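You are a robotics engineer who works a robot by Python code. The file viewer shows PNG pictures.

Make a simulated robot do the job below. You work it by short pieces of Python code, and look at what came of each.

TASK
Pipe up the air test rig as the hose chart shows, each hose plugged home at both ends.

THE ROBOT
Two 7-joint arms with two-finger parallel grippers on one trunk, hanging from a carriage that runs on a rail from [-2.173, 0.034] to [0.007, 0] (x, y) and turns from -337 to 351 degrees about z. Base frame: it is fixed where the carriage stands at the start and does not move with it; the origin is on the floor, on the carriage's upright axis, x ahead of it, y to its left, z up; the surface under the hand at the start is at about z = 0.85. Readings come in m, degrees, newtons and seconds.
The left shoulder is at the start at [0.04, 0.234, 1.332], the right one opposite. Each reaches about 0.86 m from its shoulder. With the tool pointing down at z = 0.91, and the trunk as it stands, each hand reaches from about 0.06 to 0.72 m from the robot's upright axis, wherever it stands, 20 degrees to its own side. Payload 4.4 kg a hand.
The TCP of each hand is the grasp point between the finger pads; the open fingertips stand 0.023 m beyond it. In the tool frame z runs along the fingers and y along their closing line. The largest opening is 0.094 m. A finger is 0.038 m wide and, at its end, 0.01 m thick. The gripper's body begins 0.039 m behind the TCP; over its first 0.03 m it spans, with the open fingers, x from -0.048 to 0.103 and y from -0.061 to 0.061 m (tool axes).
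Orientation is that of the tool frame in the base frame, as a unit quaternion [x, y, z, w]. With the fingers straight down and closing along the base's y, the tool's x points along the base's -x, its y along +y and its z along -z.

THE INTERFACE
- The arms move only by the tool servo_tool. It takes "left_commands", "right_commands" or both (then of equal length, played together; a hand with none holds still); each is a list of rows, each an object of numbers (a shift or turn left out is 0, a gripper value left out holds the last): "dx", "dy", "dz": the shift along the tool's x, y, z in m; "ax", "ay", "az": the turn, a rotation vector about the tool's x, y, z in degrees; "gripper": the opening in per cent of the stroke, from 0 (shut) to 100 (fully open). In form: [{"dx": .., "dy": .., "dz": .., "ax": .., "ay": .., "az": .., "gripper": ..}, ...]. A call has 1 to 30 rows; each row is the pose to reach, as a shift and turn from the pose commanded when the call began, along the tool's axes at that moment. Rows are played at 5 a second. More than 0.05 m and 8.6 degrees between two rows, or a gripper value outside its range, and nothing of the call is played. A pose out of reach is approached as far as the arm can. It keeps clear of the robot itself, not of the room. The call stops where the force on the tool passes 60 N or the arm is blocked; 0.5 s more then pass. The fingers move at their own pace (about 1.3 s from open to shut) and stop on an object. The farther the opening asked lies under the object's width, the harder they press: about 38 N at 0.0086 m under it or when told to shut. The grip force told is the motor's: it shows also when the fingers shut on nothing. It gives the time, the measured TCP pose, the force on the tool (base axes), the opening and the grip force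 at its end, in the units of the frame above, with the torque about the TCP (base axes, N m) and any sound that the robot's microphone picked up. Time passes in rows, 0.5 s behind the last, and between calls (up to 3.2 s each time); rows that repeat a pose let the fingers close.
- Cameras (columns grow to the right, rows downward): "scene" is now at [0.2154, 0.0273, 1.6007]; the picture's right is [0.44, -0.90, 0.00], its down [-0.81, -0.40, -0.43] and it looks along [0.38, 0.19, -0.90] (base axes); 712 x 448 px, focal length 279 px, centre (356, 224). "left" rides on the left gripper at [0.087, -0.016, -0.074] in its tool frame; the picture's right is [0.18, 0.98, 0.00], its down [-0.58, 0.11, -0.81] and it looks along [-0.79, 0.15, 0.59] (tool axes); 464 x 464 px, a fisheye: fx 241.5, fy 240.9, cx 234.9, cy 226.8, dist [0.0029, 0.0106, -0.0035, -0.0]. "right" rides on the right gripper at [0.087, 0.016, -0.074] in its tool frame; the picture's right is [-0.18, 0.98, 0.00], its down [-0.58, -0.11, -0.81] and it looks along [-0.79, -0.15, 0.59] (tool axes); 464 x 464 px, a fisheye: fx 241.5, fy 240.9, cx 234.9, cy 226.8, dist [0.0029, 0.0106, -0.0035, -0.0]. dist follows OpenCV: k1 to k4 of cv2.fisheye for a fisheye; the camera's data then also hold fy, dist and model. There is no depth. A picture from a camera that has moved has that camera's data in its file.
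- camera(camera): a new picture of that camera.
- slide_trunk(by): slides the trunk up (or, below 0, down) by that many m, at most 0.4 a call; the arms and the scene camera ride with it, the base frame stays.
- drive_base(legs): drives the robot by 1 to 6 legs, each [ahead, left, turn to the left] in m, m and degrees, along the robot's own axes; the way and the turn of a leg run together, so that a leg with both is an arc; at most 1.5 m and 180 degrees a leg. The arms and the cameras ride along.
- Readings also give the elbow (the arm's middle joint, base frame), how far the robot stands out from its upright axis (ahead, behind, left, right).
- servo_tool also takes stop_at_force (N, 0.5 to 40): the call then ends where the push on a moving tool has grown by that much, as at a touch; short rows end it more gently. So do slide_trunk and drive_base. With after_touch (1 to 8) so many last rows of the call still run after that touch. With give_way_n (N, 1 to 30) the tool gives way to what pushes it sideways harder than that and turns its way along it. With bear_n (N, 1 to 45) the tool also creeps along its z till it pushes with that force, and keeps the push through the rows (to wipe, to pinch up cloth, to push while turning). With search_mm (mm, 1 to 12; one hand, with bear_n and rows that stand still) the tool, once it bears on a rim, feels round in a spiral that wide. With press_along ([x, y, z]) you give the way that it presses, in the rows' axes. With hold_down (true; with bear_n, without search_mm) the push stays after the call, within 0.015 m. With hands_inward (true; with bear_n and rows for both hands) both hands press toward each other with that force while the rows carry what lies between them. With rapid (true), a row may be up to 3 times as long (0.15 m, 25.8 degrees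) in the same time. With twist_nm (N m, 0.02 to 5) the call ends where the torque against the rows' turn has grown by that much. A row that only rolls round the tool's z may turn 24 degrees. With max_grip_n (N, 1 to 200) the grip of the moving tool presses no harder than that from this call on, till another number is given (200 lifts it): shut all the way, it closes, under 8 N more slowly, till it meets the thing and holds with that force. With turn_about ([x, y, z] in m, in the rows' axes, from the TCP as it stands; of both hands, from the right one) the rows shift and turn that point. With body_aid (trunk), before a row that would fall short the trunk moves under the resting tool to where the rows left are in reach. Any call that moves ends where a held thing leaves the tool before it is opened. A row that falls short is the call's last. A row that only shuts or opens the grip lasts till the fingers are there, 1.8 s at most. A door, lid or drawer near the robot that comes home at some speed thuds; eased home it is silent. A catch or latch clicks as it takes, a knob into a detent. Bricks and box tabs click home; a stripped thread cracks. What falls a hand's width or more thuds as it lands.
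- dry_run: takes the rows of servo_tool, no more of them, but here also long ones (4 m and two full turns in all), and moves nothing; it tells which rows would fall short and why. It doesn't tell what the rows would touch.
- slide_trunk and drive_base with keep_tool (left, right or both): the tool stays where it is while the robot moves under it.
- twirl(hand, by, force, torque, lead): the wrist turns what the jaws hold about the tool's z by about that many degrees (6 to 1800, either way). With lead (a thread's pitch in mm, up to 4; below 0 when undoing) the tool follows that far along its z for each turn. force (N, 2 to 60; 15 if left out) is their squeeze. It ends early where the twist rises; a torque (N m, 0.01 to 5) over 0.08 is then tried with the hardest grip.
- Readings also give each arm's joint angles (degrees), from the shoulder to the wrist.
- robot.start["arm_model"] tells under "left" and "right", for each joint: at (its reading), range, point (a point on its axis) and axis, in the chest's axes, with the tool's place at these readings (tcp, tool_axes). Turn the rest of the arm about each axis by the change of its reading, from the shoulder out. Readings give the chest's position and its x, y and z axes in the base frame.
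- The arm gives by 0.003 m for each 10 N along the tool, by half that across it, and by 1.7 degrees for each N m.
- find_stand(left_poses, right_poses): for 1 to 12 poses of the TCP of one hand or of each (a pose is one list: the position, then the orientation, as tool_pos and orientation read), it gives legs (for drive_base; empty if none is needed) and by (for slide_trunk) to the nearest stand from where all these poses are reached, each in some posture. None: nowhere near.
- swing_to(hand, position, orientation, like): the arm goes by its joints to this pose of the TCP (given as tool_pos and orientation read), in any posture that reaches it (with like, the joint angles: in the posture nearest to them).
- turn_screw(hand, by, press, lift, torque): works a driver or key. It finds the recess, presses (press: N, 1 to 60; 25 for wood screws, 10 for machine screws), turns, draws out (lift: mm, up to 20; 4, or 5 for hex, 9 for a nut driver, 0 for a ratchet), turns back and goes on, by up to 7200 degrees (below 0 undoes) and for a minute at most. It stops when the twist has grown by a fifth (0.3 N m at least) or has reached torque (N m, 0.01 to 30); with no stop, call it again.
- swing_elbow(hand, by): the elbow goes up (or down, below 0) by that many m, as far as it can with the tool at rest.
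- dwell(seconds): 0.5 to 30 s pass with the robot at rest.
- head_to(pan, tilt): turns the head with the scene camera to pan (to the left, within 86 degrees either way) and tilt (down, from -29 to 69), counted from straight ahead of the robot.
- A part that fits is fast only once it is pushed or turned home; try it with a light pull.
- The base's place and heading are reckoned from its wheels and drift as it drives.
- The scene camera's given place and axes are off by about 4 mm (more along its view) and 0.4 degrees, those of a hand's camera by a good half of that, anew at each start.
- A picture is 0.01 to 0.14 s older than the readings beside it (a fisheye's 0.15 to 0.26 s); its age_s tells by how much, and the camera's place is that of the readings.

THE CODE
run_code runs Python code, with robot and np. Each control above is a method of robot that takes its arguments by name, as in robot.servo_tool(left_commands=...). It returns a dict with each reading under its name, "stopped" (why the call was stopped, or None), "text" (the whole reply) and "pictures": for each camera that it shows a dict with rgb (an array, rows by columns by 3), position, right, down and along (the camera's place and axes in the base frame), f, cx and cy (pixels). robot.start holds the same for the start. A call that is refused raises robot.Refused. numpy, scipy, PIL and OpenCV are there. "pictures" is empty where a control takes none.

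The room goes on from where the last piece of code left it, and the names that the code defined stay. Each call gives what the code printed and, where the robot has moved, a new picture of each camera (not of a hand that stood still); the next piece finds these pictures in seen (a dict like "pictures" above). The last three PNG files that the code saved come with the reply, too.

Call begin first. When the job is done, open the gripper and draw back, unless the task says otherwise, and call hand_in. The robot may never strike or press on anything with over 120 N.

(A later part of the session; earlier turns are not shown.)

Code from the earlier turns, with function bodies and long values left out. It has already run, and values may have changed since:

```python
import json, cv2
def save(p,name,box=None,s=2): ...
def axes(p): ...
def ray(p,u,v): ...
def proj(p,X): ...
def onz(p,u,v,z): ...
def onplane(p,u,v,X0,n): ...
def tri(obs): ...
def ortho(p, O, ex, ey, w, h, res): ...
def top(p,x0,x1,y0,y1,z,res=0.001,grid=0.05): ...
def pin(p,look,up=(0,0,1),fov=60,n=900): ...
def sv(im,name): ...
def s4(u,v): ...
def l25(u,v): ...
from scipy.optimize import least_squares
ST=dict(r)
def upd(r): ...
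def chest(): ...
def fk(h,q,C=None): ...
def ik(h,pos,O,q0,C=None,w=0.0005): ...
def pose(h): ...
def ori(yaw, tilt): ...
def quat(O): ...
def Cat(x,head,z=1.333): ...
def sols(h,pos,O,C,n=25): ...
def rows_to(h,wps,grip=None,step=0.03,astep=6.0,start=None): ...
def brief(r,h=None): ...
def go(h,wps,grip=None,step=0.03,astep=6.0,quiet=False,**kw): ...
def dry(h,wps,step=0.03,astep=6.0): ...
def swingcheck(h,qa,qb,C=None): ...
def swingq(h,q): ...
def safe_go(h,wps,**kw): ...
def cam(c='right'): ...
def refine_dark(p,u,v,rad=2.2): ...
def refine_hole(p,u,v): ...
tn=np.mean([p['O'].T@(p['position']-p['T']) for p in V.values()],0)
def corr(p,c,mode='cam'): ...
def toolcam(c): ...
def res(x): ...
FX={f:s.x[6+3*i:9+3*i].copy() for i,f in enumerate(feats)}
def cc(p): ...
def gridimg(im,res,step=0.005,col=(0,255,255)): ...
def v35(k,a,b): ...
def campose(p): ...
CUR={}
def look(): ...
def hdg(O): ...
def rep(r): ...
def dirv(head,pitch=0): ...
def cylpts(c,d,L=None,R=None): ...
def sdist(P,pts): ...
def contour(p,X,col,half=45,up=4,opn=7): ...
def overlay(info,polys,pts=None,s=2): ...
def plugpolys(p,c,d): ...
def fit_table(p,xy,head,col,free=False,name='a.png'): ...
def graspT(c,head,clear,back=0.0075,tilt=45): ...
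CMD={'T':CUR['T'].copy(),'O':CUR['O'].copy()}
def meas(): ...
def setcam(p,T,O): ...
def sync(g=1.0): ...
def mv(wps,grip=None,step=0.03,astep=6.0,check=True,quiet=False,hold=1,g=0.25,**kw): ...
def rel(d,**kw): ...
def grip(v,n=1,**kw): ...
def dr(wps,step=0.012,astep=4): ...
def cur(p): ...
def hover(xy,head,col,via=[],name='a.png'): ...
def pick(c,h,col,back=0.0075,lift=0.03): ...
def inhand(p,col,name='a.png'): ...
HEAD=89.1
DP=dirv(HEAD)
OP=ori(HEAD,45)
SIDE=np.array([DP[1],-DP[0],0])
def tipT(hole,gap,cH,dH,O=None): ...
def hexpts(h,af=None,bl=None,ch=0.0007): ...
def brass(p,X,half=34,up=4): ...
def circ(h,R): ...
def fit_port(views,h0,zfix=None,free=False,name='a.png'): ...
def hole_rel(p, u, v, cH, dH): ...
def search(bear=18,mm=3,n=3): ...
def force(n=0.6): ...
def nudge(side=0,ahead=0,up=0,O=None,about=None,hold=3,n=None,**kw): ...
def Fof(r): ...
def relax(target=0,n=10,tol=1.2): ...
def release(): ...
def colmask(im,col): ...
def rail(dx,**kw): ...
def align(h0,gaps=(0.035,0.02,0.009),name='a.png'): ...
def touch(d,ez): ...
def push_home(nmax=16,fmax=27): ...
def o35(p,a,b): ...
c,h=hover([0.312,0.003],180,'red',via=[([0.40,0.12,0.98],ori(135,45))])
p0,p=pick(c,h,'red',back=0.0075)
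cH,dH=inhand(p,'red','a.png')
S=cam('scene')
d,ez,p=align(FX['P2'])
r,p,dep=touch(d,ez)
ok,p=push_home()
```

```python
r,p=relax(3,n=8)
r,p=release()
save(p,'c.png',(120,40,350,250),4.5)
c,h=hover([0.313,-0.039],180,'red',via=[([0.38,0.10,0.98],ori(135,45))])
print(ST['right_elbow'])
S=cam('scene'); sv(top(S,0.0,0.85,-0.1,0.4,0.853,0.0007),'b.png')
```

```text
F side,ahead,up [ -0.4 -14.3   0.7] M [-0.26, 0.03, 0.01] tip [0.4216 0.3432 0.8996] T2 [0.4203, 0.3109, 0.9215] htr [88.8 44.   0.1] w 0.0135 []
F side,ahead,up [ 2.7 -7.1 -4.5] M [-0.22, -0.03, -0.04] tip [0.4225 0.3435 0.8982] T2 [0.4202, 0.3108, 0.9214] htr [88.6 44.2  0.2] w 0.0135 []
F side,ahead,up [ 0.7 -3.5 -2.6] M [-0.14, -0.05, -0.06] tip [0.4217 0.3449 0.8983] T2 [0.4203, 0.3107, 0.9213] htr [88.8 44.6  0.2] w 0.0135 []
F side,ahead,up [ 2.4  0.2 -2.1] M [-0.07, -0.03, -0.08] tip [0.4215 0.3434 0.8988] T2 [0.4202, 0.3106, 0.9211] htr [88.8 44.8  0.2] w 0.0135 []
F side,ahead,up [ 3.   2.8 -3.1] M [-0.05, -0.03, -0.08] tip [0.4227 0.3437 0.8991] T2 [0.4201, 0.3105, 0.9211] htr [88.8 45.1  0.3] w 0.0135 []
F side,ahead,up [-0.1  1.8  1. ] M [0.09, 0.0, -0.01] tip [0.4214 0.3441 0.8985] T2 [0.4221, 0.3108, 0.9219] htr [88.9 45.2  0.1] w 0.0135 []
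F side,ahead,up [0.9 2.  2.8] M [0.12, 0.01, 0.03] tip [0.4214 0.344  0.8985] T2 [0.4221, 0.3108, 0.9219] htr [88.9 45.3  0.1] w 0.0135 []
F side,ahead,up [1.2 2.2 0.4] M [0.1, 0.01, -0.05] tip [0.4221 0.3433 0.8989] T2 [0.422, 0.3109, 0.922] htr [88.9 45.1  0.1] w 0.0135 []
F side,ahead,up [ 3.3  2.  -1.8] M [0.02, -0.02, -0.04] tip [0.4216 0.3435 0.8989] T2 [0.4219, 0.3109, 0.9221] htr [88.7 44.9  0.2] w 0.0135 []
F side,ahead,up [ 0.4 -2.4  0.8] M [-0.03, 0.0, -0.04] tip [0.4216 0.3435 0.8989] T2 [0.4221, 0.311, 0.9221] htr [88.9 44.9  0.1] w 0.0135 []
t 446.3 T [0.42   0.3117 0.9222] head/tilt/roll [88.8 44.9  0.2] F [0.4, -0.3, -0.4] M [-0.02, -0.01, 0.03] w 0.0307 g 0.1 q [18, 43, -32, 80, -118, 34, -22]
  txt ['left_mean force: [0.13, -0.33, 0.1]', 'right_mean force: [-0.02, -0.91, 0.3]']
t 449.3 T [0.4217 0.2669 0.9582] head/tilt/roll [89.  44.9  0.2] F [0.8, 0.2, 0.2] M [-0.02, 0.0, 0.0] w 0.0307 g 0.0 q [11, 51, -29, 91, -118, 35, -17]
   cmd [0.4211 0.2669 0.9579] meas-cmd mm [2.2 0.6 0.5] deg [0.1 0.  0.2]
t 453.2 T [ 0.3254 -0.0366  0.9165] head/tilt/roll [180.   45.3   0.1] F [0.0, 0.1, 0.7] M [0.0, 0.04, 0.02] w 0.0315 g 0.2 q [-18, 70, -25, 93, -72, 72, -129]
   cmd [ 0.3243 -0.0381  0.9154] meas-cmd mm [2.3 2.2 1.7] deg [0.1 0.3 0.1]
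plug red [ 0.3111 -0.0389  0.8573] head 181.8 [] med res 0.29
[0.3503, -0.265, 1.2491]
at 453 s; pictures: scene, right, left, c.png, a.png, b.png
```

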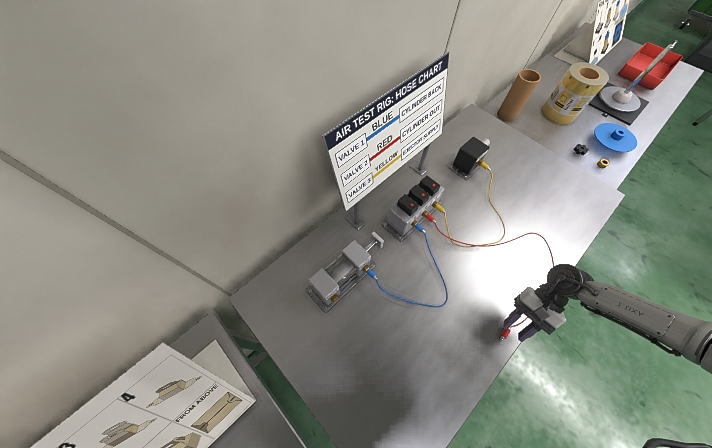

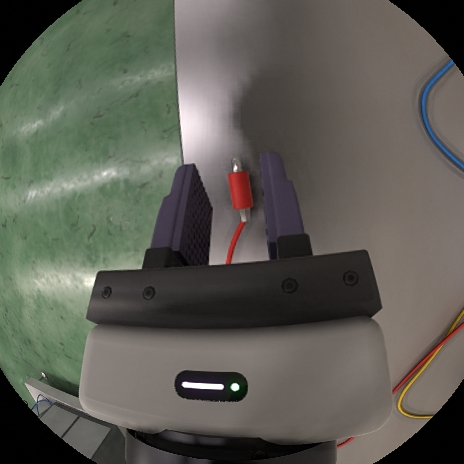

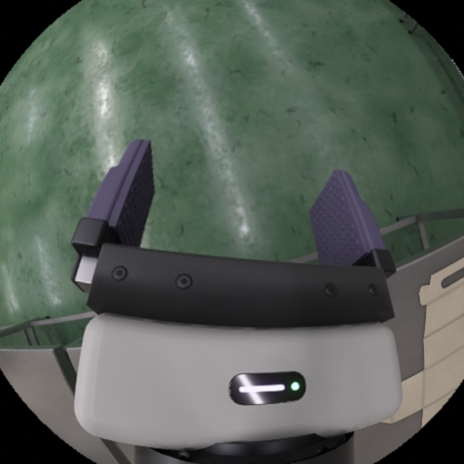

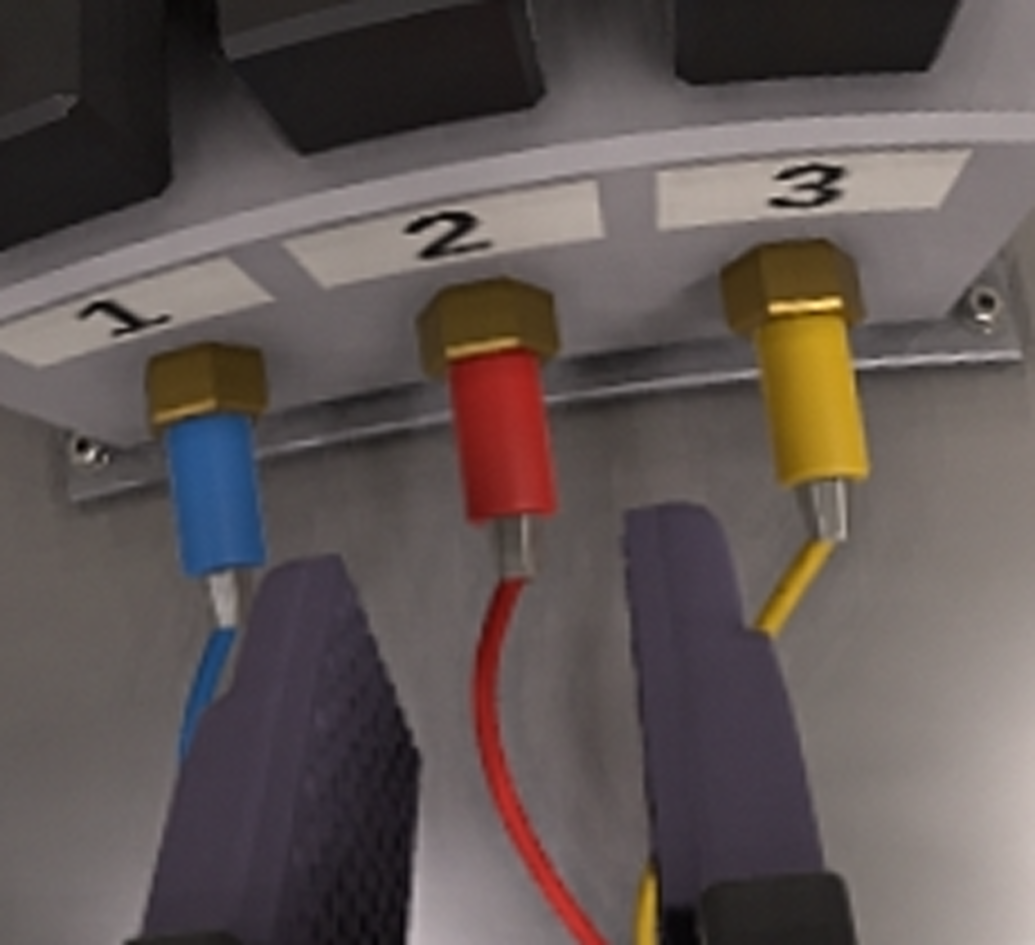

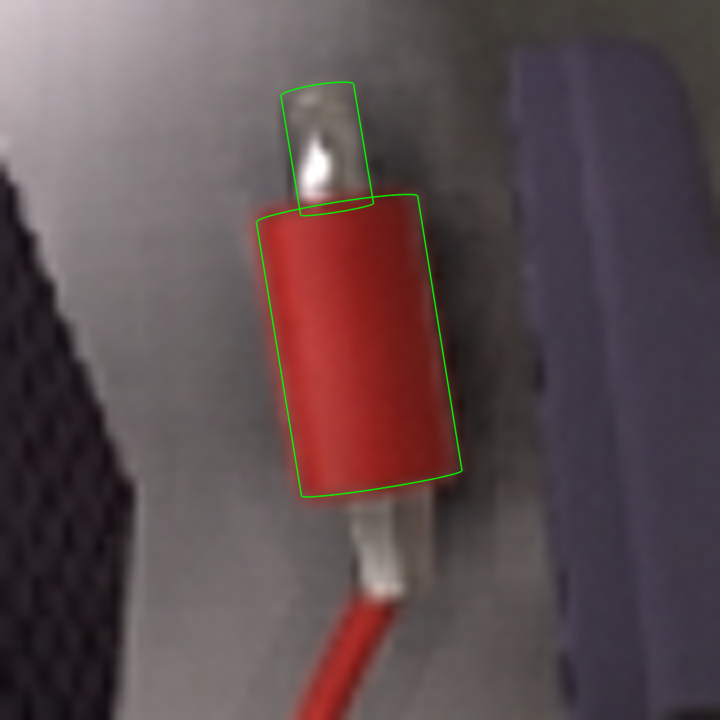

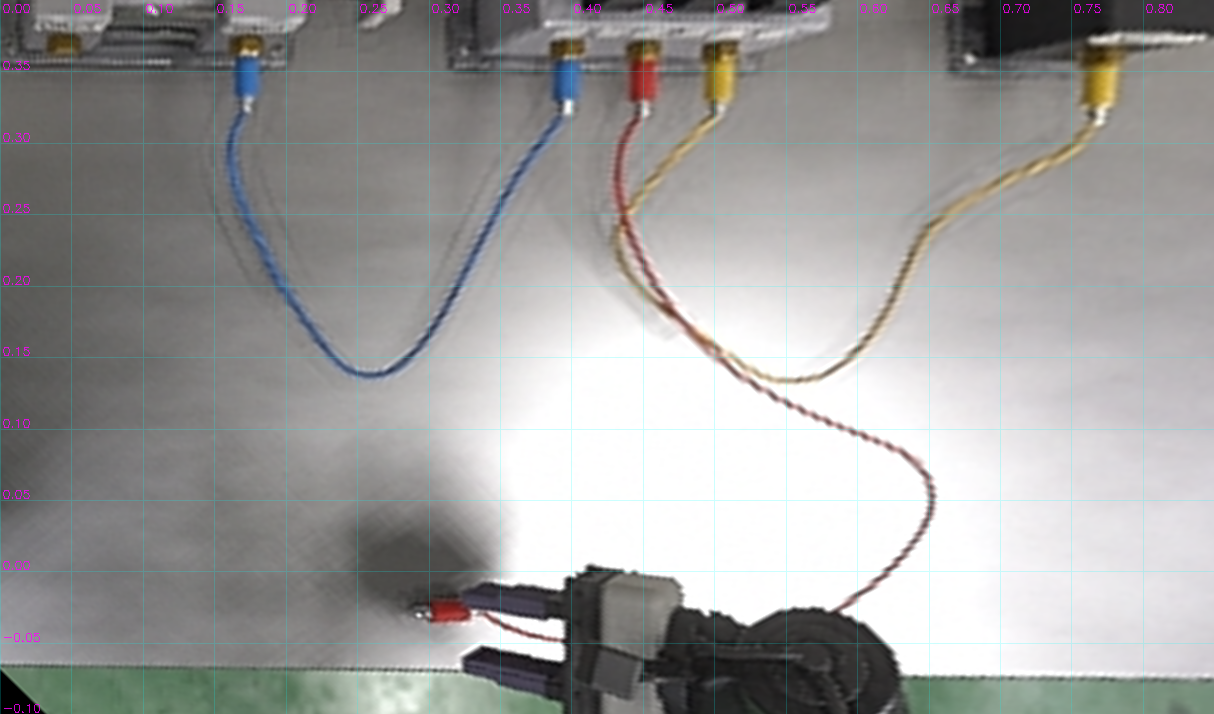

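```python
r=upd(robot.dwell(seconds=0.6)); print(r['right_gripper_width'])
p0,p=pick(c,h,'red',back=0.0075)
cH,dH=inhand(p,'red','a.png')
r,p=mv(([0.32,0.03,0.94],ori(155,45)),step=0.012,astep=4)
r,p=rail(-0.15)
r,p=rail(-0.15)
S=cam('scene'); sv(top(S,-0.1,0.8,-0.1,0.4,0.853,0.0007),'b.png')
```

```text
0.0315
plug red [ 0.3112 -0.0384  0.8573] head 181.9 [] med res 0.53
t 458.1 T [ 0.3212 -0.0375  0.8789] head/tilt/roll [181.9  44.9   0.1] F [-0.6, -0.8, 0.0] M [-0.02, 0.03, 0.0] w 0.0315 g 0.2 q [-14, 65, -28, 87, -76, 74, -132]
  STOPPED stopped in row 9 (right hand): the force on the tool changed by as much as was asked; the commanded pose now lies on the row's line, as far along as the tool got
  txt ["stopped in row 9 (right hand): the force on the tool changed by as much as was asked; the commanded pose now lies on the row's line, as far along as the tool got"]
   cmd [ 0.3215 -0.0381  0.8794] meas-cmd mm [0.2 0.1 0. ] deg [ 0.1 -0.  -0.1]
lowest corner z 0.8497273290725736
plug red [ 0.3123 -0.0385  0.8573] head 181.6 [] med res 0.39
plug in tool before closing [-0.0096 -0.0001  0.0227]
t 459.9 T [ 0.321  -0.0373  0.8794] head/tilt/roll [181.9  44.9   0.1] F [-0.1, 0.0, -0.7] M [0.01, 0.01, 0.0] w 0.0134 g 38.3 q [-14, 65, -28, 87, -76, 74, -132]
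  txt ['left_mean force: [-0.1, 0.22, 0.16]', 'right_mean force: [-0.18, 0.14, -0.07]']
t 461.5 T [ 0.3204 -0.0387  0.909 ] head/tilt/roll [181.9  45.    0.1] F [0.0, 0.4, 0.2] M [0.03, 0.02, 0.0] w 0.0134 g 38.2 q [-17, 69, -26, 92, -73, 72, -129]
   cmd [ 0.3212 -0.0382  0.9098] meas-cmd mm [-1.2 -0.8 -1.3] deg [ 0.1 -0.  -0.1]
in hand: along,side mm,yaw [-1.09  0.73  0.04] centre [-0.0099  0.0007  0.0229]
t 463.3 T [0.3191 0.0296 0.9412] head/tilt/roll [155.3  45.1  -0.1] F [0.2, -0.1, 0.7] M [-0.03, -0.03, 0.01] w 0.0134 g 37.9 q [-21, 71, -20, 100, -65, 57, -108]
   cmd [0.3198 0.0298 0.9404] meas-cmd mm [-0.7 -0.8  1.6] deg [-0.   0.1  0.2]
base [-0.3224, 0.0041, 60.4] None
t 465.0 T [0.1666 0.0318 0.9412] head/tilt/roll [155.2  45.1  -0. ] F [-0.6, -0.1, -0.3] M [0.02, 0.01, 0.03] w 0.0134 g 38.2 q [-21, 71, -20, 99, -65, 57, -108]
base [-0.4697, 0.0062, 60.4] None
t 466.8 T [0.021  0.0331 0.9421] head/tilt/roll [155.1  45.1  -0. ] F [-0.1, 0.4, -0.1] M [-0.03, -0.01, 0.0] w 0.0134 g 38.0 q [-21, 71, -20, 99, -65, 57, -108]
at 467 s; pictures: scene, right, left, a.png, b.png
```

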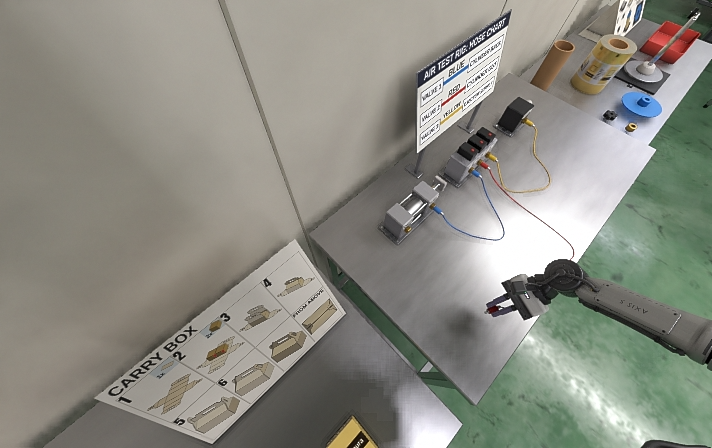

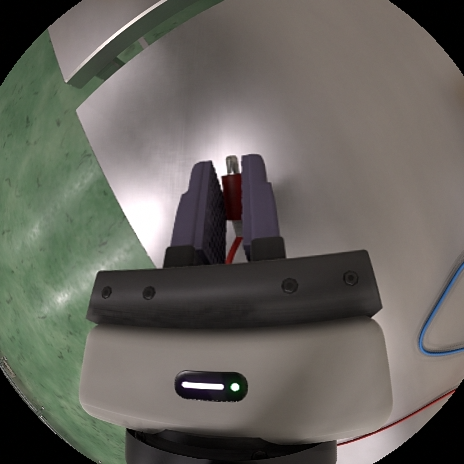

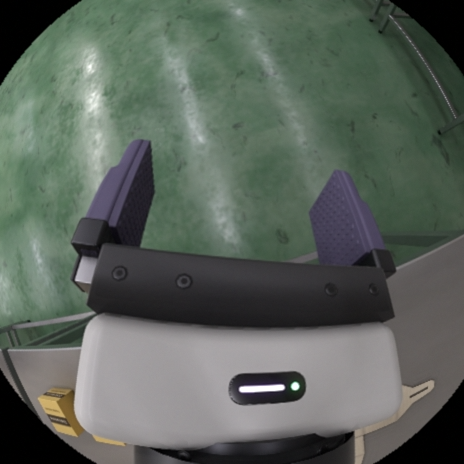

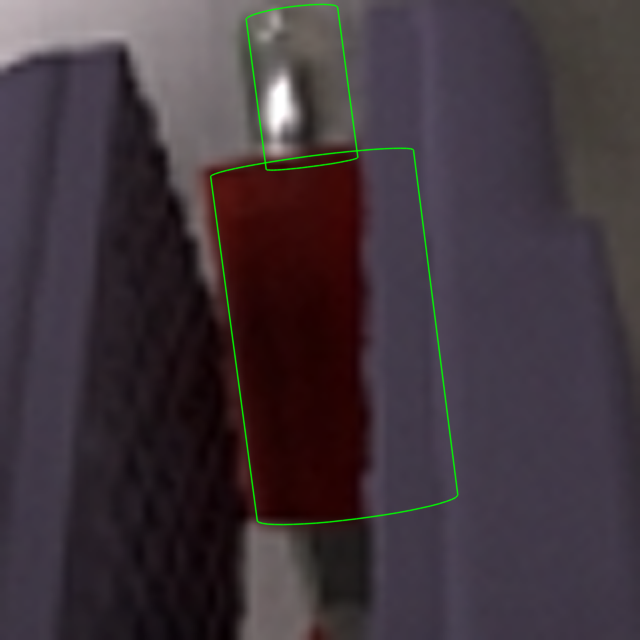

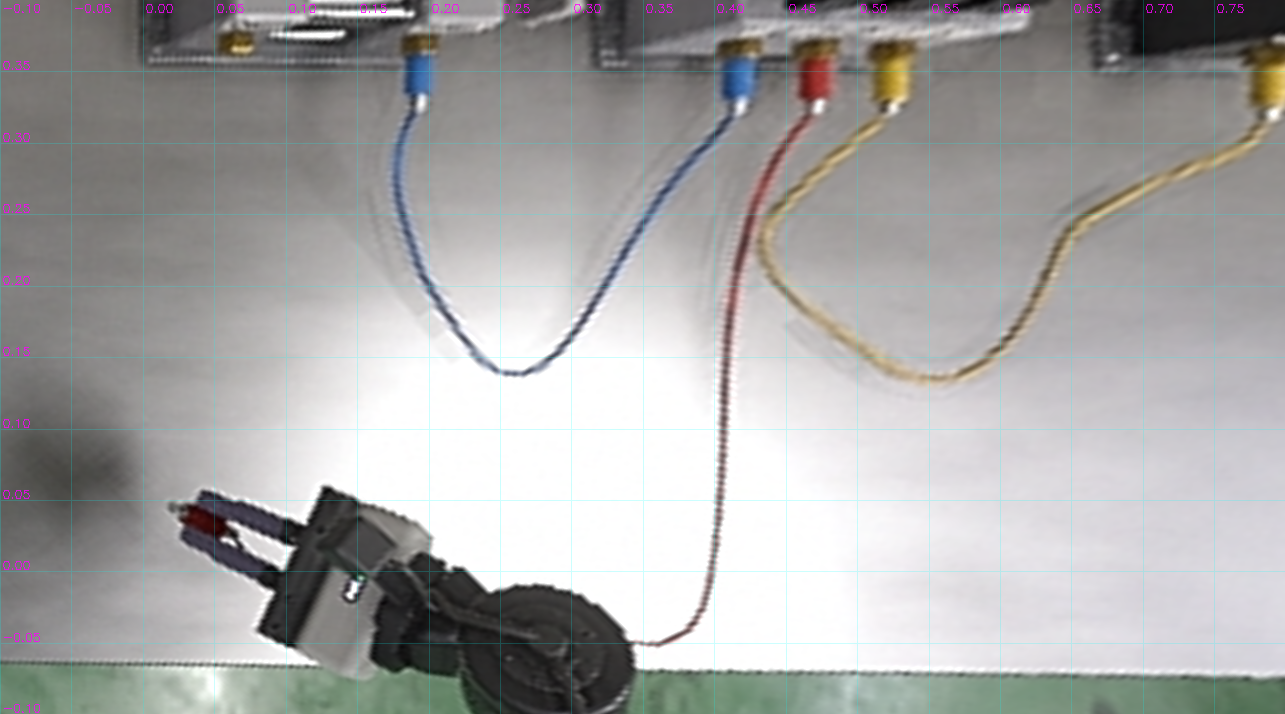

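```python
cH[1]=0.0004; ZP=0.8988
r,p=mv([([0.0,0.13,0.94],ori(120,45)),([0.042,0.24,0.93],OP)],step=0.012,astep=4,g=0.4)
print(ST['right_elbow'])
inhand(p,'red',None)
d,ez,p=align(FX['OUT'])
save(p,'c.png',(150,70,330,250),5)
```

```text
t 471.2 T [0.0411 0.2381 0.9291] head/tilt/roll [89.1 44.9 -0. ] F [1.0, -0.9, -0.2] M [-0.03, 0.01, 0.02] w 0.0134 g 37.6 q [-3, 45, -21, 102, -134, 36, -9]
   cmd [0.0417 0.2394 0.9299] meas-cmd mm [-0.7 -1.5 -0.3] deg [-0.1 -0.  -0.1]
[-0.0152, -0.1903, 1.1173]
in hand: along,side mm,yaw [-1.22  0.43  1.14] centre [-0.01    0.0004  0.0228]
port [0.0408 0.3381 0.898 ] [] med res 0.44
  hole from tip: side -0.6 ahead 35.1, z err 0.3 htr [89.1 45.1  0.1] q [   2.   42.  -24.   97. -134.   37.   -9.]
port [0.0411 0.339  0.898 ] [] med res 0.54
  hole from tip: side 0.3 ahead 20.1, z err 0.3 htr [89.1 45.   0.1] q [   4.   40.  -25.   96. -135.   38.   -9.]
port [0.0412 0.3385 0.898 ] [] med res 0.65
  hole from tip: side 0.1 ahead 9.0, z err 1.4 htr [89.1 45.  -0. ] q [   6.   39.  -26.   94. -135.   39.  -10.]
port [0.0407 0.3392 0.8961] [] med res 0.59
at 475 s; pictures: scene, right, a.png, c.png
```

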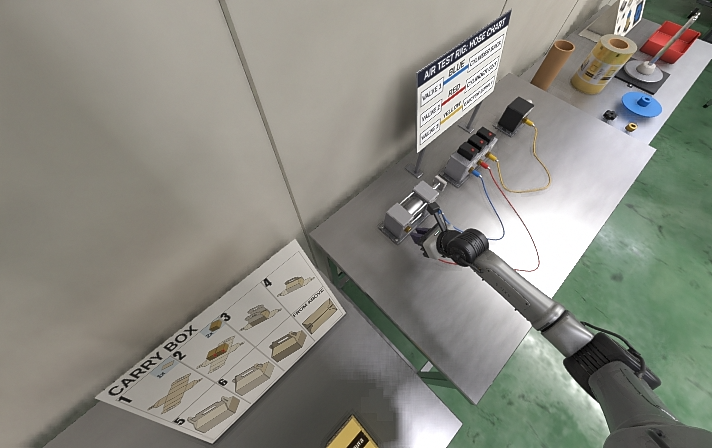

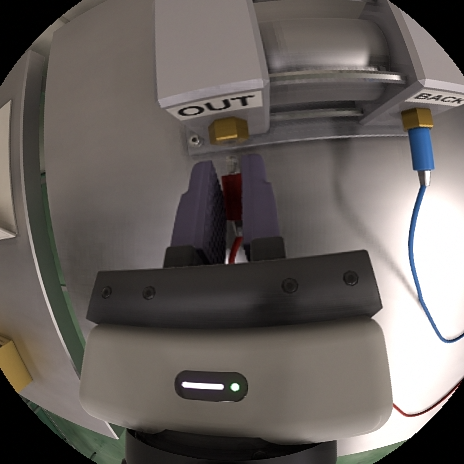

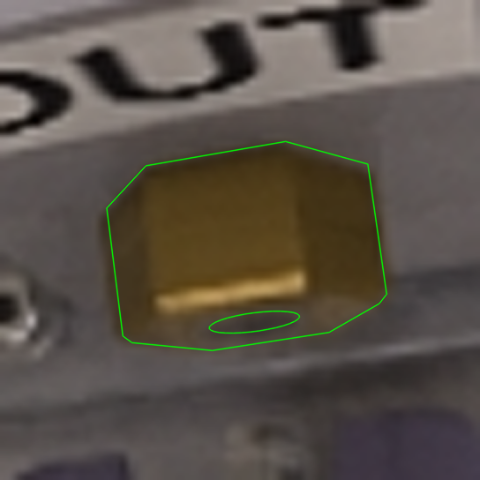

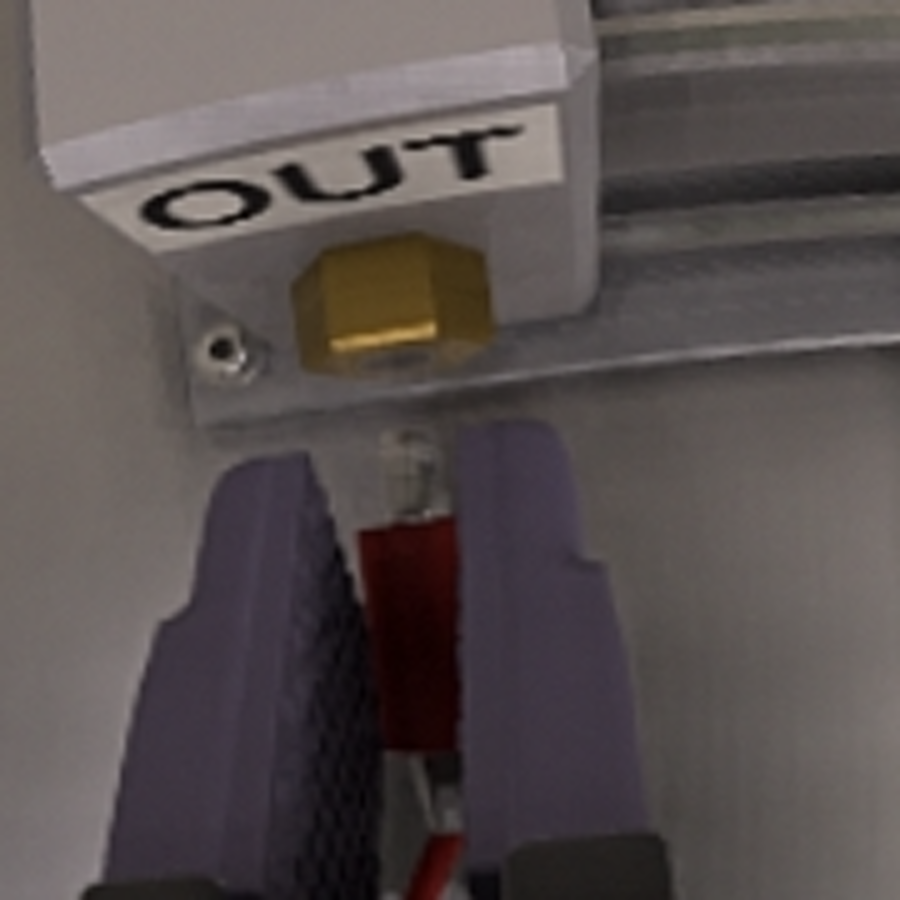

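```python
r,p,dep=touch(d,ez)
save(p,'b.png',(170,110,300,250),5)
if dep>0.0022:
    ok,p=push_home()
save(p,'c.png',(170,110,300,250),5)
```

```text
t 479.8 T [0.0394 0.3101 0.9214] head/tilt/roll [89.1 44.5  0.1] F [1.8, -1.2, -0.2] M [-0.04, 0.03, -0.01] w 0.0134 g 37.9 q [8, 38, -26, 93, -136, 40, -10]
  STOPPED stopped in row 18 (right hand): the force on the tool changed by as much as was asked; the commanded pose now lies on the row's line, as far along as the tool got
  txt ["stopped in row 18 (right hand): the force on the tool changed by as much as was asked; the commanded pose now lies on the row's line, as far along as the tool got"]
   cmd [0.0417 0.3104 0.9228] meas-cmd mm [-1.3  0.  -0.9] deg [-0.5 -0.1 -0. ]
nose depth mm 3.9
F side,ahead,up [-0.9 -4.2  0.9] M [-0.07, 0.04, 0.05] tip [0.0421 0.3437 0.8993] T2 [0.0421, 0.3113, 0.9223] htr [89.2 45.  -0. ] w 0.0134 []
F side,ahead,up [-1.3 -5.9  1.8] M [-0.07, 0.05, 0.04] tip [0.0411 0.3434 0.8983] T2 [0.042, 0.3107, 0.9201] htr [89.2 44.9 -0.1] w 0.0134 []
F side,ahead,up [ 1.  -5.8 -0.6] M [-0.15, -0.06, -0.04] tip [0.0424 0.3433 0.8983] T2 [0.0418, 0.3108, 0.9203] htr [89.  44.6  0. ] w 0.0134 []
F side,ahead,up [ 0.1 -9.8  0.4] M [-0.15, -0.02, -0.03] tip [0.0424 0.3429 0.8989] T2 [0.0415, 0.3129, 0.9216] htr [89.1 44.4 -0. ] w 0.0134 []
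F side,ahead,up [ -1.4 -11.6   3.9] M [-0.14, 0.03, 0.05] tip [0.0424 0.3436 0.8989] T2 [0.0416, 0.3137, 0.9206] htr [89.2 44.5 -0.1] w 0.0134 []
F side,ahead,up [ -0.2 -12.2  -0.3] M [-0.28, -0.01, 0.01] tip [0.0423 0.3457 0.8991] T2 [0.0415, 0.314, 0.9208] htr [89.1 44.1  0. ] w 0.0134 []
F side,ahead,up [ -0.1 -15.    0.7] M [-0.34, 0.01, 0.0] tip [0.0409 0.3468 0.8999] T2 [0.0413, 0.3153, 0.9217] htr [89.1 44.   0. ] w 0.0134 []
F side,ahead,up [  0.7 -11.7  -0.5] M [-0.31, 0.0, 0.01] tip [0.0418 0.349  0.899 ] T2 [0.0419, 0.3175, 0.9233] htr [89.  44.2 -0. ] w 0.0134 ['heard: snap']
F side,ahead,up [ -0.2 -11.8   1.5] M [-0.27, 0.01, 0.01] tip [0.0422 0.35   0.8982] T2 [0.0411, 0.3179, 0.9221] htr [89.2 44.4 -0.1] w 0.0134 []
F side,ahead,up [  0.2 -12.8   1.6] M [-0.24, -0.01, 0.01] tip [0.0422 0.3501 0.8982] T2 [0.0411, 0.3181, 0.9221] htr [89.2 44.3 -0.1] w 0.0134 []
F side,ahead,up [ -0.3 -18.8   4.1] M [-0.37, 0.0, -0.01] tip [0.0415 0.3495 0.8985] T2 [0.0411, 0.3183, 0.9222] htr [89.1 43.9 -0.1] w 0.0134 []
snapped True
at 493 s; pictures: scene, right, b.png, c.png
```

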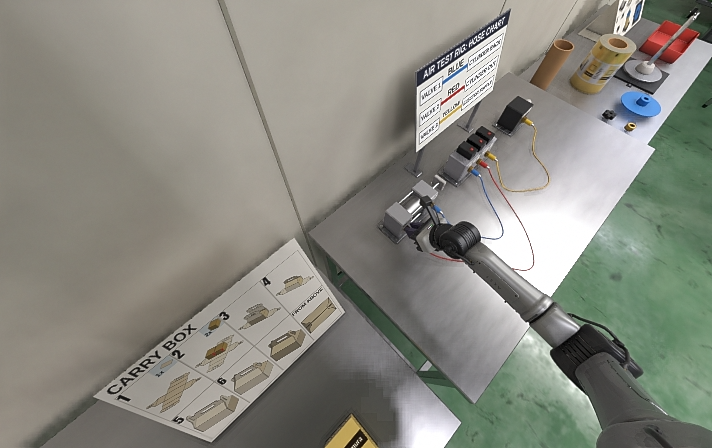

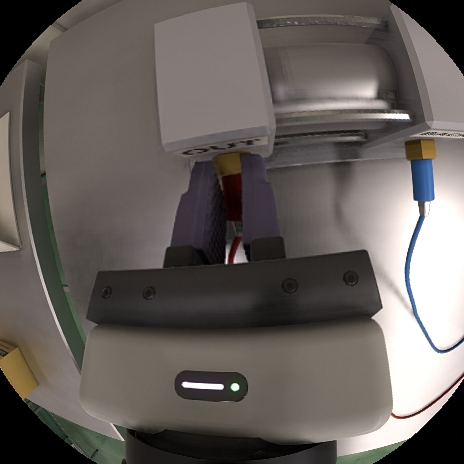

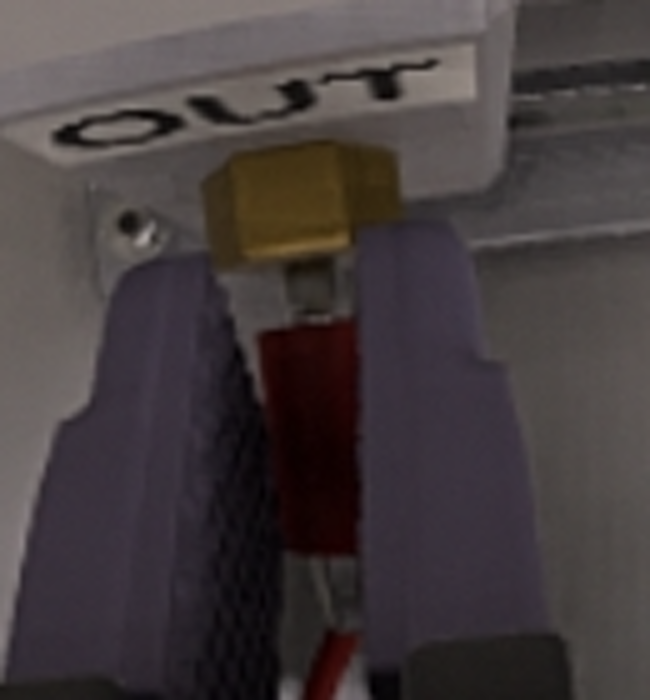

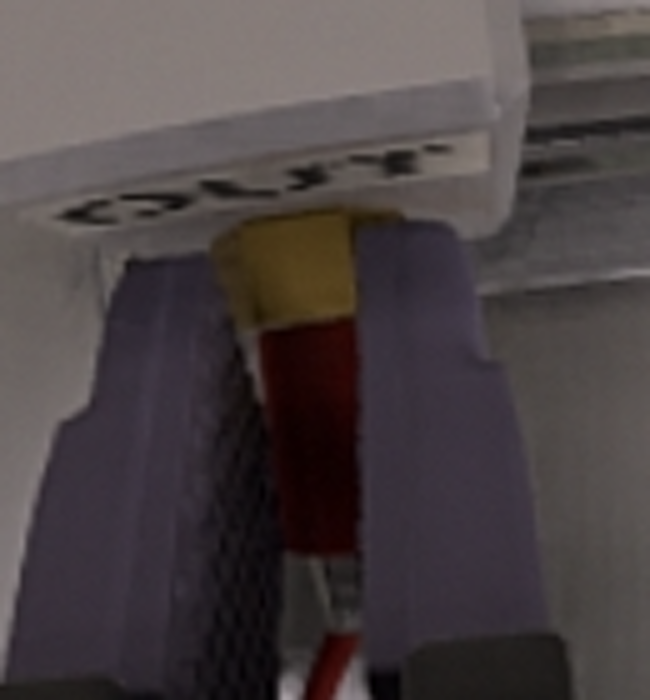

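```python
r,p=relax(3,n=8)
r,p=release()
tiles=[]
def inspect(h):
    # camera over the port's face, fingers high above the plugs
    O=ori(HEAD,40); T=np.array([h[0],h[1],1.085])-DP*0.006-O@tn
    r,p=mv((T,O),grip=100,step=0.02,hold=3,quiet=True); print(CUR['T'],r['stopped'],r['right_wrist_force'])
    return p
def tile(p,h,nm):
    im=ortho(p,np.array(h)-DP*0.008,SIDE,-DP,0.05,0.07,0.00015).copy(); cv2.putText(im,nm,(5,22),0,0.7,(0,255,0),2); tiles.append(im)
r,p=rel([0,0,0.03],quiet=True)
p=inspect([0.10,0.338]); tile(p,[0.041,0.3385,0.898],'OUT'); tile(p,[0.161,0.337,0.898],'BACK')
r,p=mv(([0.08,0.22,1.02],ori(HEAD,40)),quiet=True)
r,p=rail(0.30)
p=inspect(FX['P2'])
for k in('P1','P2','P3'): tile(p,FX[k],k)
r,p=mv(([0.46,0.22,1.02],ori(HEAD,40)),quiet=True)
r,p=rail(0.165)
p=inspect(FX['E']); tile(p,FX['E'],'SUPPLY')
sv(np.vstack([np.hstack(tiles[:3]),np.hstack(tiles[3:])]),'a.png')
```

```text
F side,ahead,up [  0.2 -12.3   0.2] M [-0.38, -0.01, 0.01] tip [0.0415 0.3495 0.8985] T2 [0.0411, 0.3183, 0.9222] htr [89.1 44.  -0.1] w 0.0134 []
F side,ahead,up [-0.  -6.4 -2.1] M [-0.28, 0.03, 0.03] tip [0.0414 0.3497 0.8982] T2 [0.0411, 0.3182, 0.9221] htr [89.2 44.4 -0.1] w 0.0134 []
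F side,ahead,up [ 1.2 -2.3 -4.2] M [-0.25, -0.04, 0.01] tip [0.0416 0.3487 0.8987] T2 [0.041, 0.3181, 0.9221] htr [89.2 44.4  0. ] w 0.0134 []
F side,ahead,up [ 1.5 -0.1 -6.4] M [-0.24, -0.04, -0.04] tip [0.041  0.3488 0.8974] T2 [0.041, 0.318, 0.9221] htr [89.1 44.6  0.1] w 0.0134 []
F side,ahead,up [ 2.3  4.3 -6.3] M [-0.12, -0.01, -0.01] tip [0.0421 0.3493 0.8992] T2 [0.0409, 0.3178, 0.9219] htr [89. 45.  0.] w 0.0134 []
F side,ahead,up [ 0.5  2.7 -1.6] M [-0.04, -0.02, 0.04] tip [0.0422 0.3499 0.8992] T2 [0.041, 0.3178, 0.9219] htr [89.1 45.1  0.1] w 0.0134 []
F side,ahead,up [-1.8  0.5  2.6] M [0.04, 0.0, 0.05] tip [0.0423 0.3493 0.8978] T2 [0.0411, 0.3177, 0.9218] htr [89.3 45.2 -0. ] w 0.0134 []
F side,ahead,up [-1.9  0.8  2.9] M [0.03, 0.06, 0.07] tip [0.0423 0.3493 0.8978] T2 [0.0411, 0.3177, 0.9218] htr [89.3 45.2 -0. ] w 0.0134 []
F side,ahead,up [-0.5  0.7  0.1] M [-0.03, 0.01, 0.03] tip [0.0411 0.3504 0.8989] T2 [0.041, 0.3178, 0.9219] htr [89.1 45.1  0.1] w 0.0134 []
t 506.1 T [0.04   0.3176 0.922 ] head/tilt/roll [89.1 45.1  0.1] F [0.5, -0.6, 0.2] M [0.01, -0.01, 0.05] w 0.0305 g 0.1 q [9, 37, -26, 92, -135, 40, -10]
  txt ['left_mean force: [-0.16, 0.01, -0.06]', 'right_mean force: [-0.13, 0.12, 0.17]']
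t 509.2 T [0.0406 0.2738 0.9578] head/tilt/roll [89.2 45.1 -0.1] F [0.5, 0.0, -0.1] M [0.02, 0.0, 0.03] w 0.0305 g 0.0 q [2, 44, -22, 103, -135, 42, -6]
   cmd [0.0405 0.2726 0.9576] meas-cmd mm [1.5 0.4 0.6] deg [-0.1  0.   0.2]
[0.0827 0.3106 0.9736] None [0.7, -0.3, 0.8]
base [-0.169, 0.0049, 60.4] None
t 515.1 T [0.3788 0.2164 1.0206] head/tilt/roll [89.2 40.  -0. ] F [0.8, -0.2, 0.9] M [-0.01, 0.01, -0.02] w 0.0936 g 0.0 q [-2, 56, -16, 111, -125, 48, -4]
[0.4059 0.3066 0.971 ] None [0.2, -0.4, -0.8]
base [-0.0081, -0.0016, 60.4] None
t 520.8 T [0.6188 0.2145 1.0211] head/tilt/roll [89.1 39.9  0. ] F [0.8, 0.4, 0.6] M [0.0, 0.03, 0.0] w 0.0936 g 0.1 q [5, 58, -17, 98, -111, 46, -19]
[0.7048 0.3022 0.972 ] None [-0.3, -0.5, -0.4]
at 523 s; pictures: scene, right, left, a.png
```

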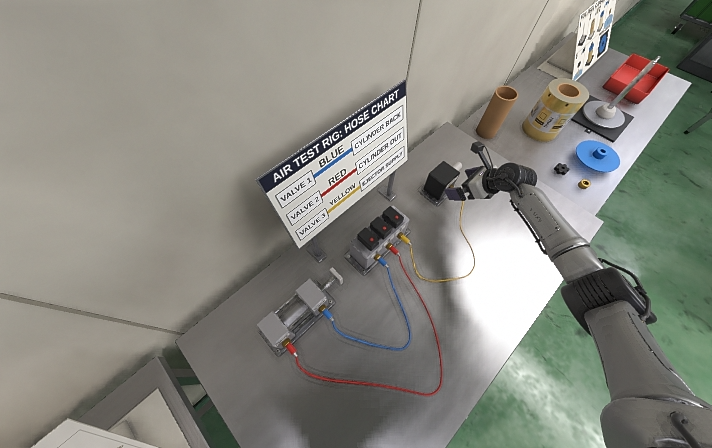

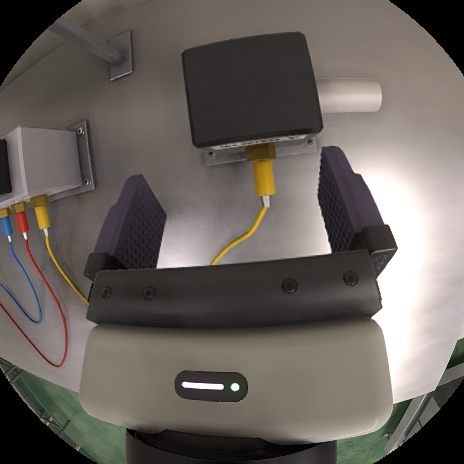

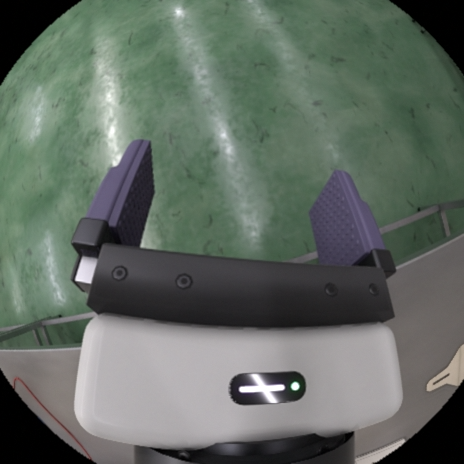

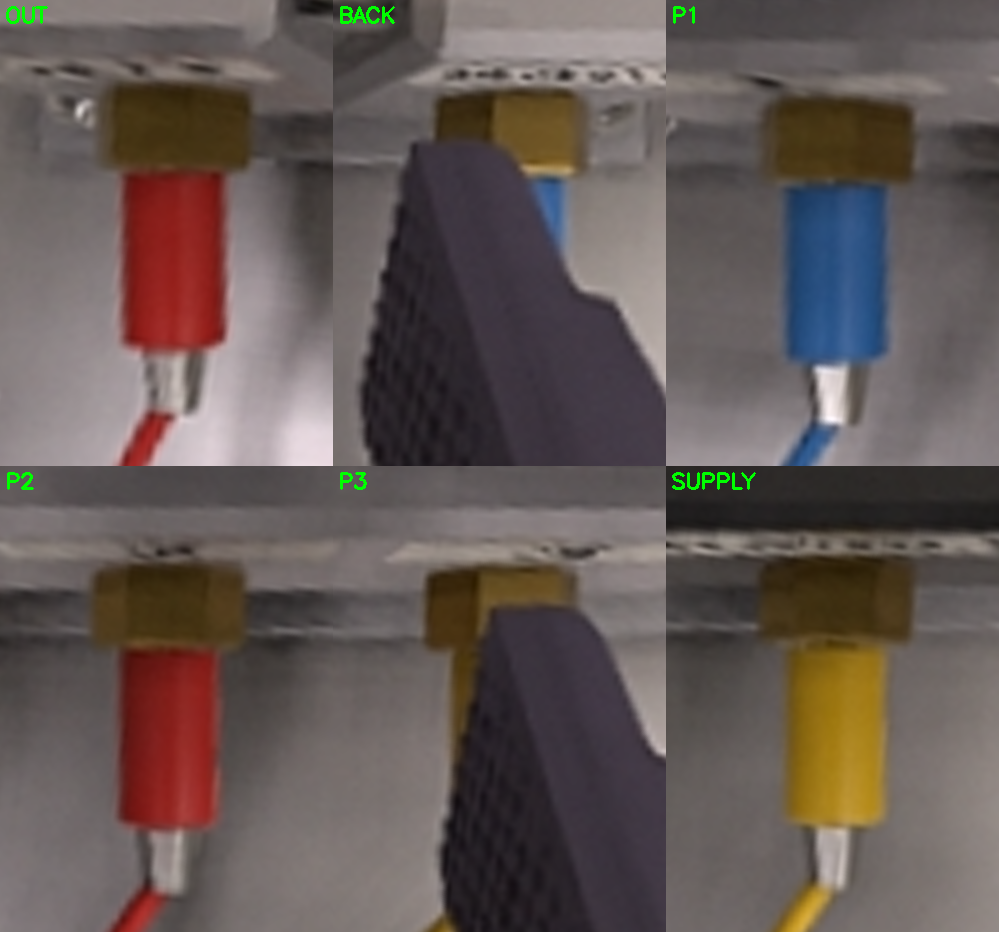

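```python
cH=np.array([-0.0083,0.0003,0.0245])
def fit_seated(p,c0,col):
    pts,info=contour(p,c0,col); keep=pts[:,1]>proj(p,c0+DP*0.008)[1]
    f=lambda x: sdist(proj(p,cylpts(c0+SIDE*x[0]/1000+DP*x[1]/1000,DP,0.0258,0.0077)),pts[keep])[0]
    s=least_squares(f,[0.1,0.1],loss='cauchy',f_scale=0.5,diff_step=1e-2); c=c0+SIDE*s.x[0]/1000+DP*s.x[1]/1000
    sv(overlay(info,plugpolys(p,c,DP)[:1]),'a.png'); return c
c0=np.array([0.7214,0.329,0.8985])-DP*0.0132
r,p=mv((c0-OP@cH+[0,0,0.03],OP),grip=32,step=0.008,hold=8,g=0.4)
for dz in (0.012,0.0,0.0):
    c=fit_seated(p,c0,'yellow'); _,Tm,Om=meas()
    e=c-(p['T']+p['O']@cH); e[2]=(0.8985+dz-(Tm+Om@cH)[2]); print('to go',(e*1000).round(1))
    r,p=mv((CMD['T']+e*[0.85,0.85,1.0 if abs(e[2])>0.004 else 0.6],OP),step=0.003,g=0,hold=2)
c=fit_seated(p,c0,'yellow'); print('left over',((c-(p['T']+p['O']@cH))*1000).round(1))
save(p,'b.png',(170,110,300,250),6)
```

```text
t 525.4 T [0.7217 0.3049 0.9505] head/tilt/roll [89.2 45.1 -0.1] F [0.6, -0.7, 0.6] M [0.01, 0.02, 0.05] w 0.0301 g 0.1 q [32, 38, -22, 50, -98, 48, -58]
  txt ['left_mean force: [-0.2, -0.14, 0.06]', 'right_mean force: [0.13, 0.12, -0.12]']
   cmd [0.7211 0.305  0.9512] meas-cmd mm [ 0.9  1.6 -1.3] deg [0.1 0.1 0.2]
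to go [ -1.6  -1.3 -16.7]
t 527.2 T [0.7191 0.3039 0.9343] head/tilt/roll [89.2 45.1 -0. ] F [-0.2, -0.3, 0.1] M [0.01, 0.01, -0.02] w 0.0301 g 0.1 q [32, 37, -21, 47, -97, 47, -61]
  txt ['left_mean force: [-0.16, 0.01, -0.13]', 'right_mean force: [0.07, 0.42, -0.09]']
   cmd [0.7198 0.3039 0.9345] meas-cmd mm [-0.3  0.7  0.2] deg [0.1 0.1 0.2]
to go [  0.8  -0.3 -13. ]
t 528.6 T [0.7189 0.303  0.9212] head/tilt/roll [89.2 45.1 -0.2] F [1.0, -0.3, -0.1] M [0.01, 0.01, 0.02] w 0.0301 g 0.0 q [33, 36, -21, 43, -96, 46, -65]
  txt ['left_mean force: [-0.13, 0.16, 0.01]', 'right_mean force: [0.24, -0.38, 0.26]']
   cmd [0.7204 0.3037 0.9214] meas-cmd mm [-0.5 -0.3 -0. ] deg [0.1 0.2 0.2]
to go [1.4 1.5 0.3]
t 529.3 T [0.7214 0.305  0.9217] head/tilt/roll [89.2 45.2 -0.1] F [-0.2, 0.3, -0.3] M [0.01, -0.01, -0.02] w 0.0301 g 0.1 q [33, 36, -21, 42, -96, 46, -65]
  txt ['left_mean force: [-0.24, 0.04, -0.07]', 'right_mean force: [0.22, 0.17, -0.2]']
   cmd [0.7216 0.3049 0.9216] meas-cmd mm [-0.3  0.4  0.2] deg [0.2 0.1 0.2]
left over [-0.  -0.5 -0.1]
at 529 s; pictures: scene, right, a.png, b.png
```

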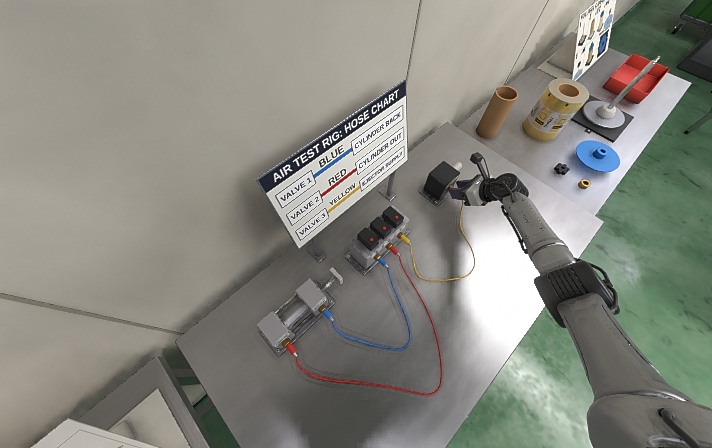

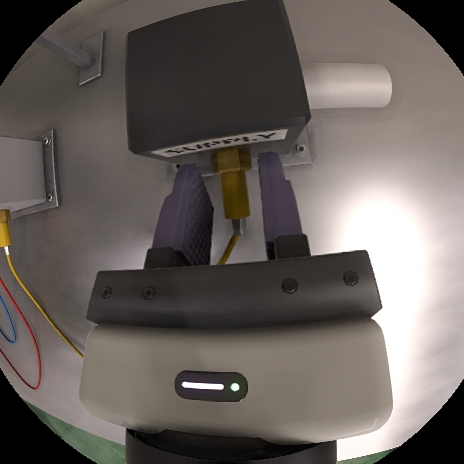

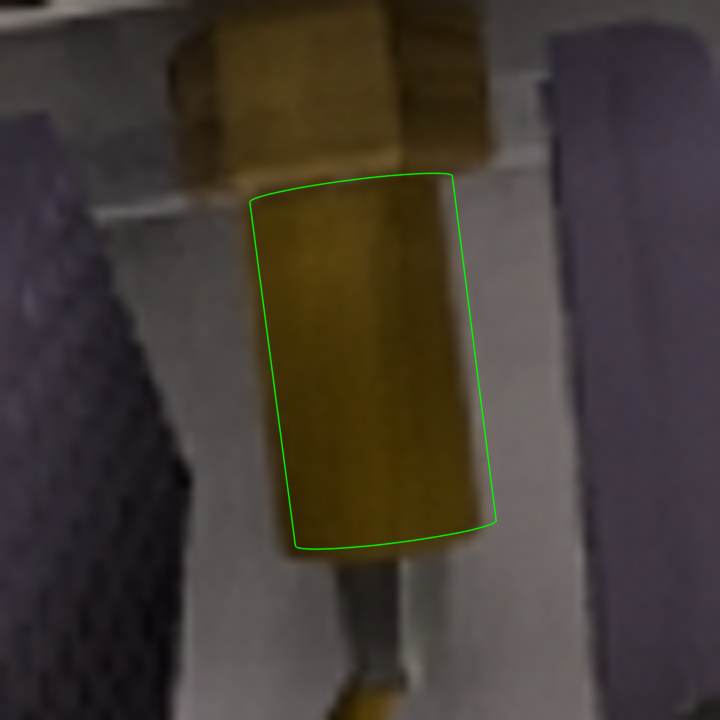

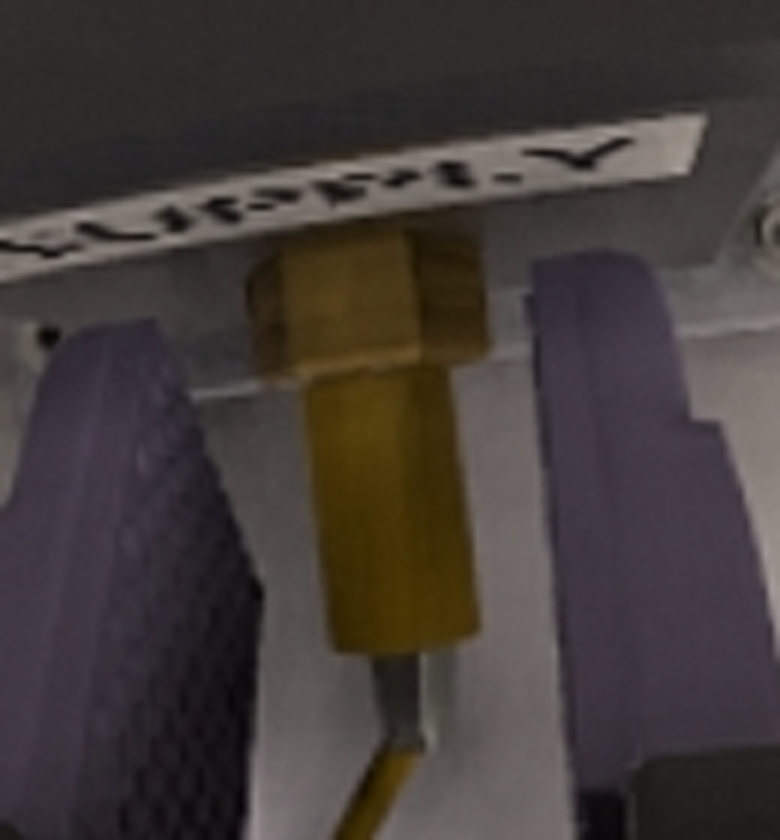

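```python
r,p=grip(0,3)
save(p,'a.png',(190,130,280,230),9)
F,r=force(); print(F)
for i in range(14):
    r,p=nudge(ahead=1.5,side=np.clip(F[0]*0.25,-0.8,0.8),up=np.clip(F[2]*0.25,-0.8,0.8)); F=Fof(r)
    if F[1]<-20: break
save(p,'b.png',(190,130,280,230),9)
```

```text
t 530.7 T [0.7215 0.305  0.9217] head/tilt/roll [89.2 45.1 -0.1] F [-0.2, -0.5, 0.8] M [-0.01, 0.0, 0.01] w 0.0135 g 37.5 q [33, 36, -21, 42, -96, 46, -65]
  txt ['left_mean force: [0.02, 0.1, -0.02]', 'right_mean force: [0.08, -0.05, 0.19]']
[ 0.0905 -0.6687  0.2   ]
F side,ahead,up [-0.6 -2.4  1.1] M [-0.02, -0.01, 0.05] tip [0.7222 0.3401 0.8986] T2 [0.7212, 0.3058, 0.9221] htr [89.2 45.1 -0.1] w 0.0135 []
F side,ahead,up [-0.5 -4.3 -0.3] M [-0.11, 0.0, 0.02] tip [0.7219 0.3403 0.8972] T2 [0.7211, 0.3059, 0.9222] htr [89.3 44.8 -0.2] w 0.0135 []
F side,ahead,up [-1.  -6.8  0.8] M [-0.08, 0.0, 0.02] tip [0.722  0.3397 0.8989] T2 [0.7212, 0.3059, 0.9222] htr [89.3 44.7 -0.2] w 0.0135 []
F side,ahead,up [-2.2 -9.3  1.9] M [-0.13, 0.08, 0.06] tip [0.7218 0.3401 0.8977] T2 [0.7212, 0.306, 0.9223] htr [89.3 44.6 -0.3] w 0.0135 []
F side,ahead,up [ -3.  -13.3   4.7] M [-0.17, 0.08, 0.05] tip [0.7218 0.3402 0.8976] T2 [0.7212, 0.3061, 0.9223] htr [89.3 44.5 -0.3] w 0.0135 []
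F side,ahead,up [  0.1 -12.5  -0.1] M [-0.3, 0.0, 0.01] tip [0.722  0.3395 0.8974] T2 [0.721, 0.3062, 0.9225] htr [89.1 44.1 -0.2] w 0.0135 []
F side,ahead,up [ -1.2 -15.2   1.1] M [-0.3, 0.02, -0.01] tip [0.7212 0.3399 0.898 ] T2 [0.721, 0.3063, 0.9225] htr [89.1 44.1 -0.3] w 0.0135 []
F side,ahead,up [ -1.3 -17.   -0.1] M [-0.39, 0.02, -0.01] tip [0.7216 0.3392 0.8976] T2 [0.7218, 0.3063, 0.9221] htr [89.  43.7 -0.1] w 0.0135 []
F side,ahead,up [ -0.2 -19.6   1.7] M [-0.42, 0.02, -0.03] tip [0.7215 0.3393 0.8976] T2 [0.7216, 0.3063, 0.9221] htr [88.9 43.7 -0. ] w 0.0135 []
F side,ahead,up [ -0.3 -21.3   1.3] M [-0.45, 0.0, 0.04] tip [0.7211 0.3404 0.8971] T2 [0.7216, 0.3064, 0.9222] htr [89.  43.4 -0.1] w 0.0135 []
at 543 s; pictures: scene, right, left, a.png, b.png
```

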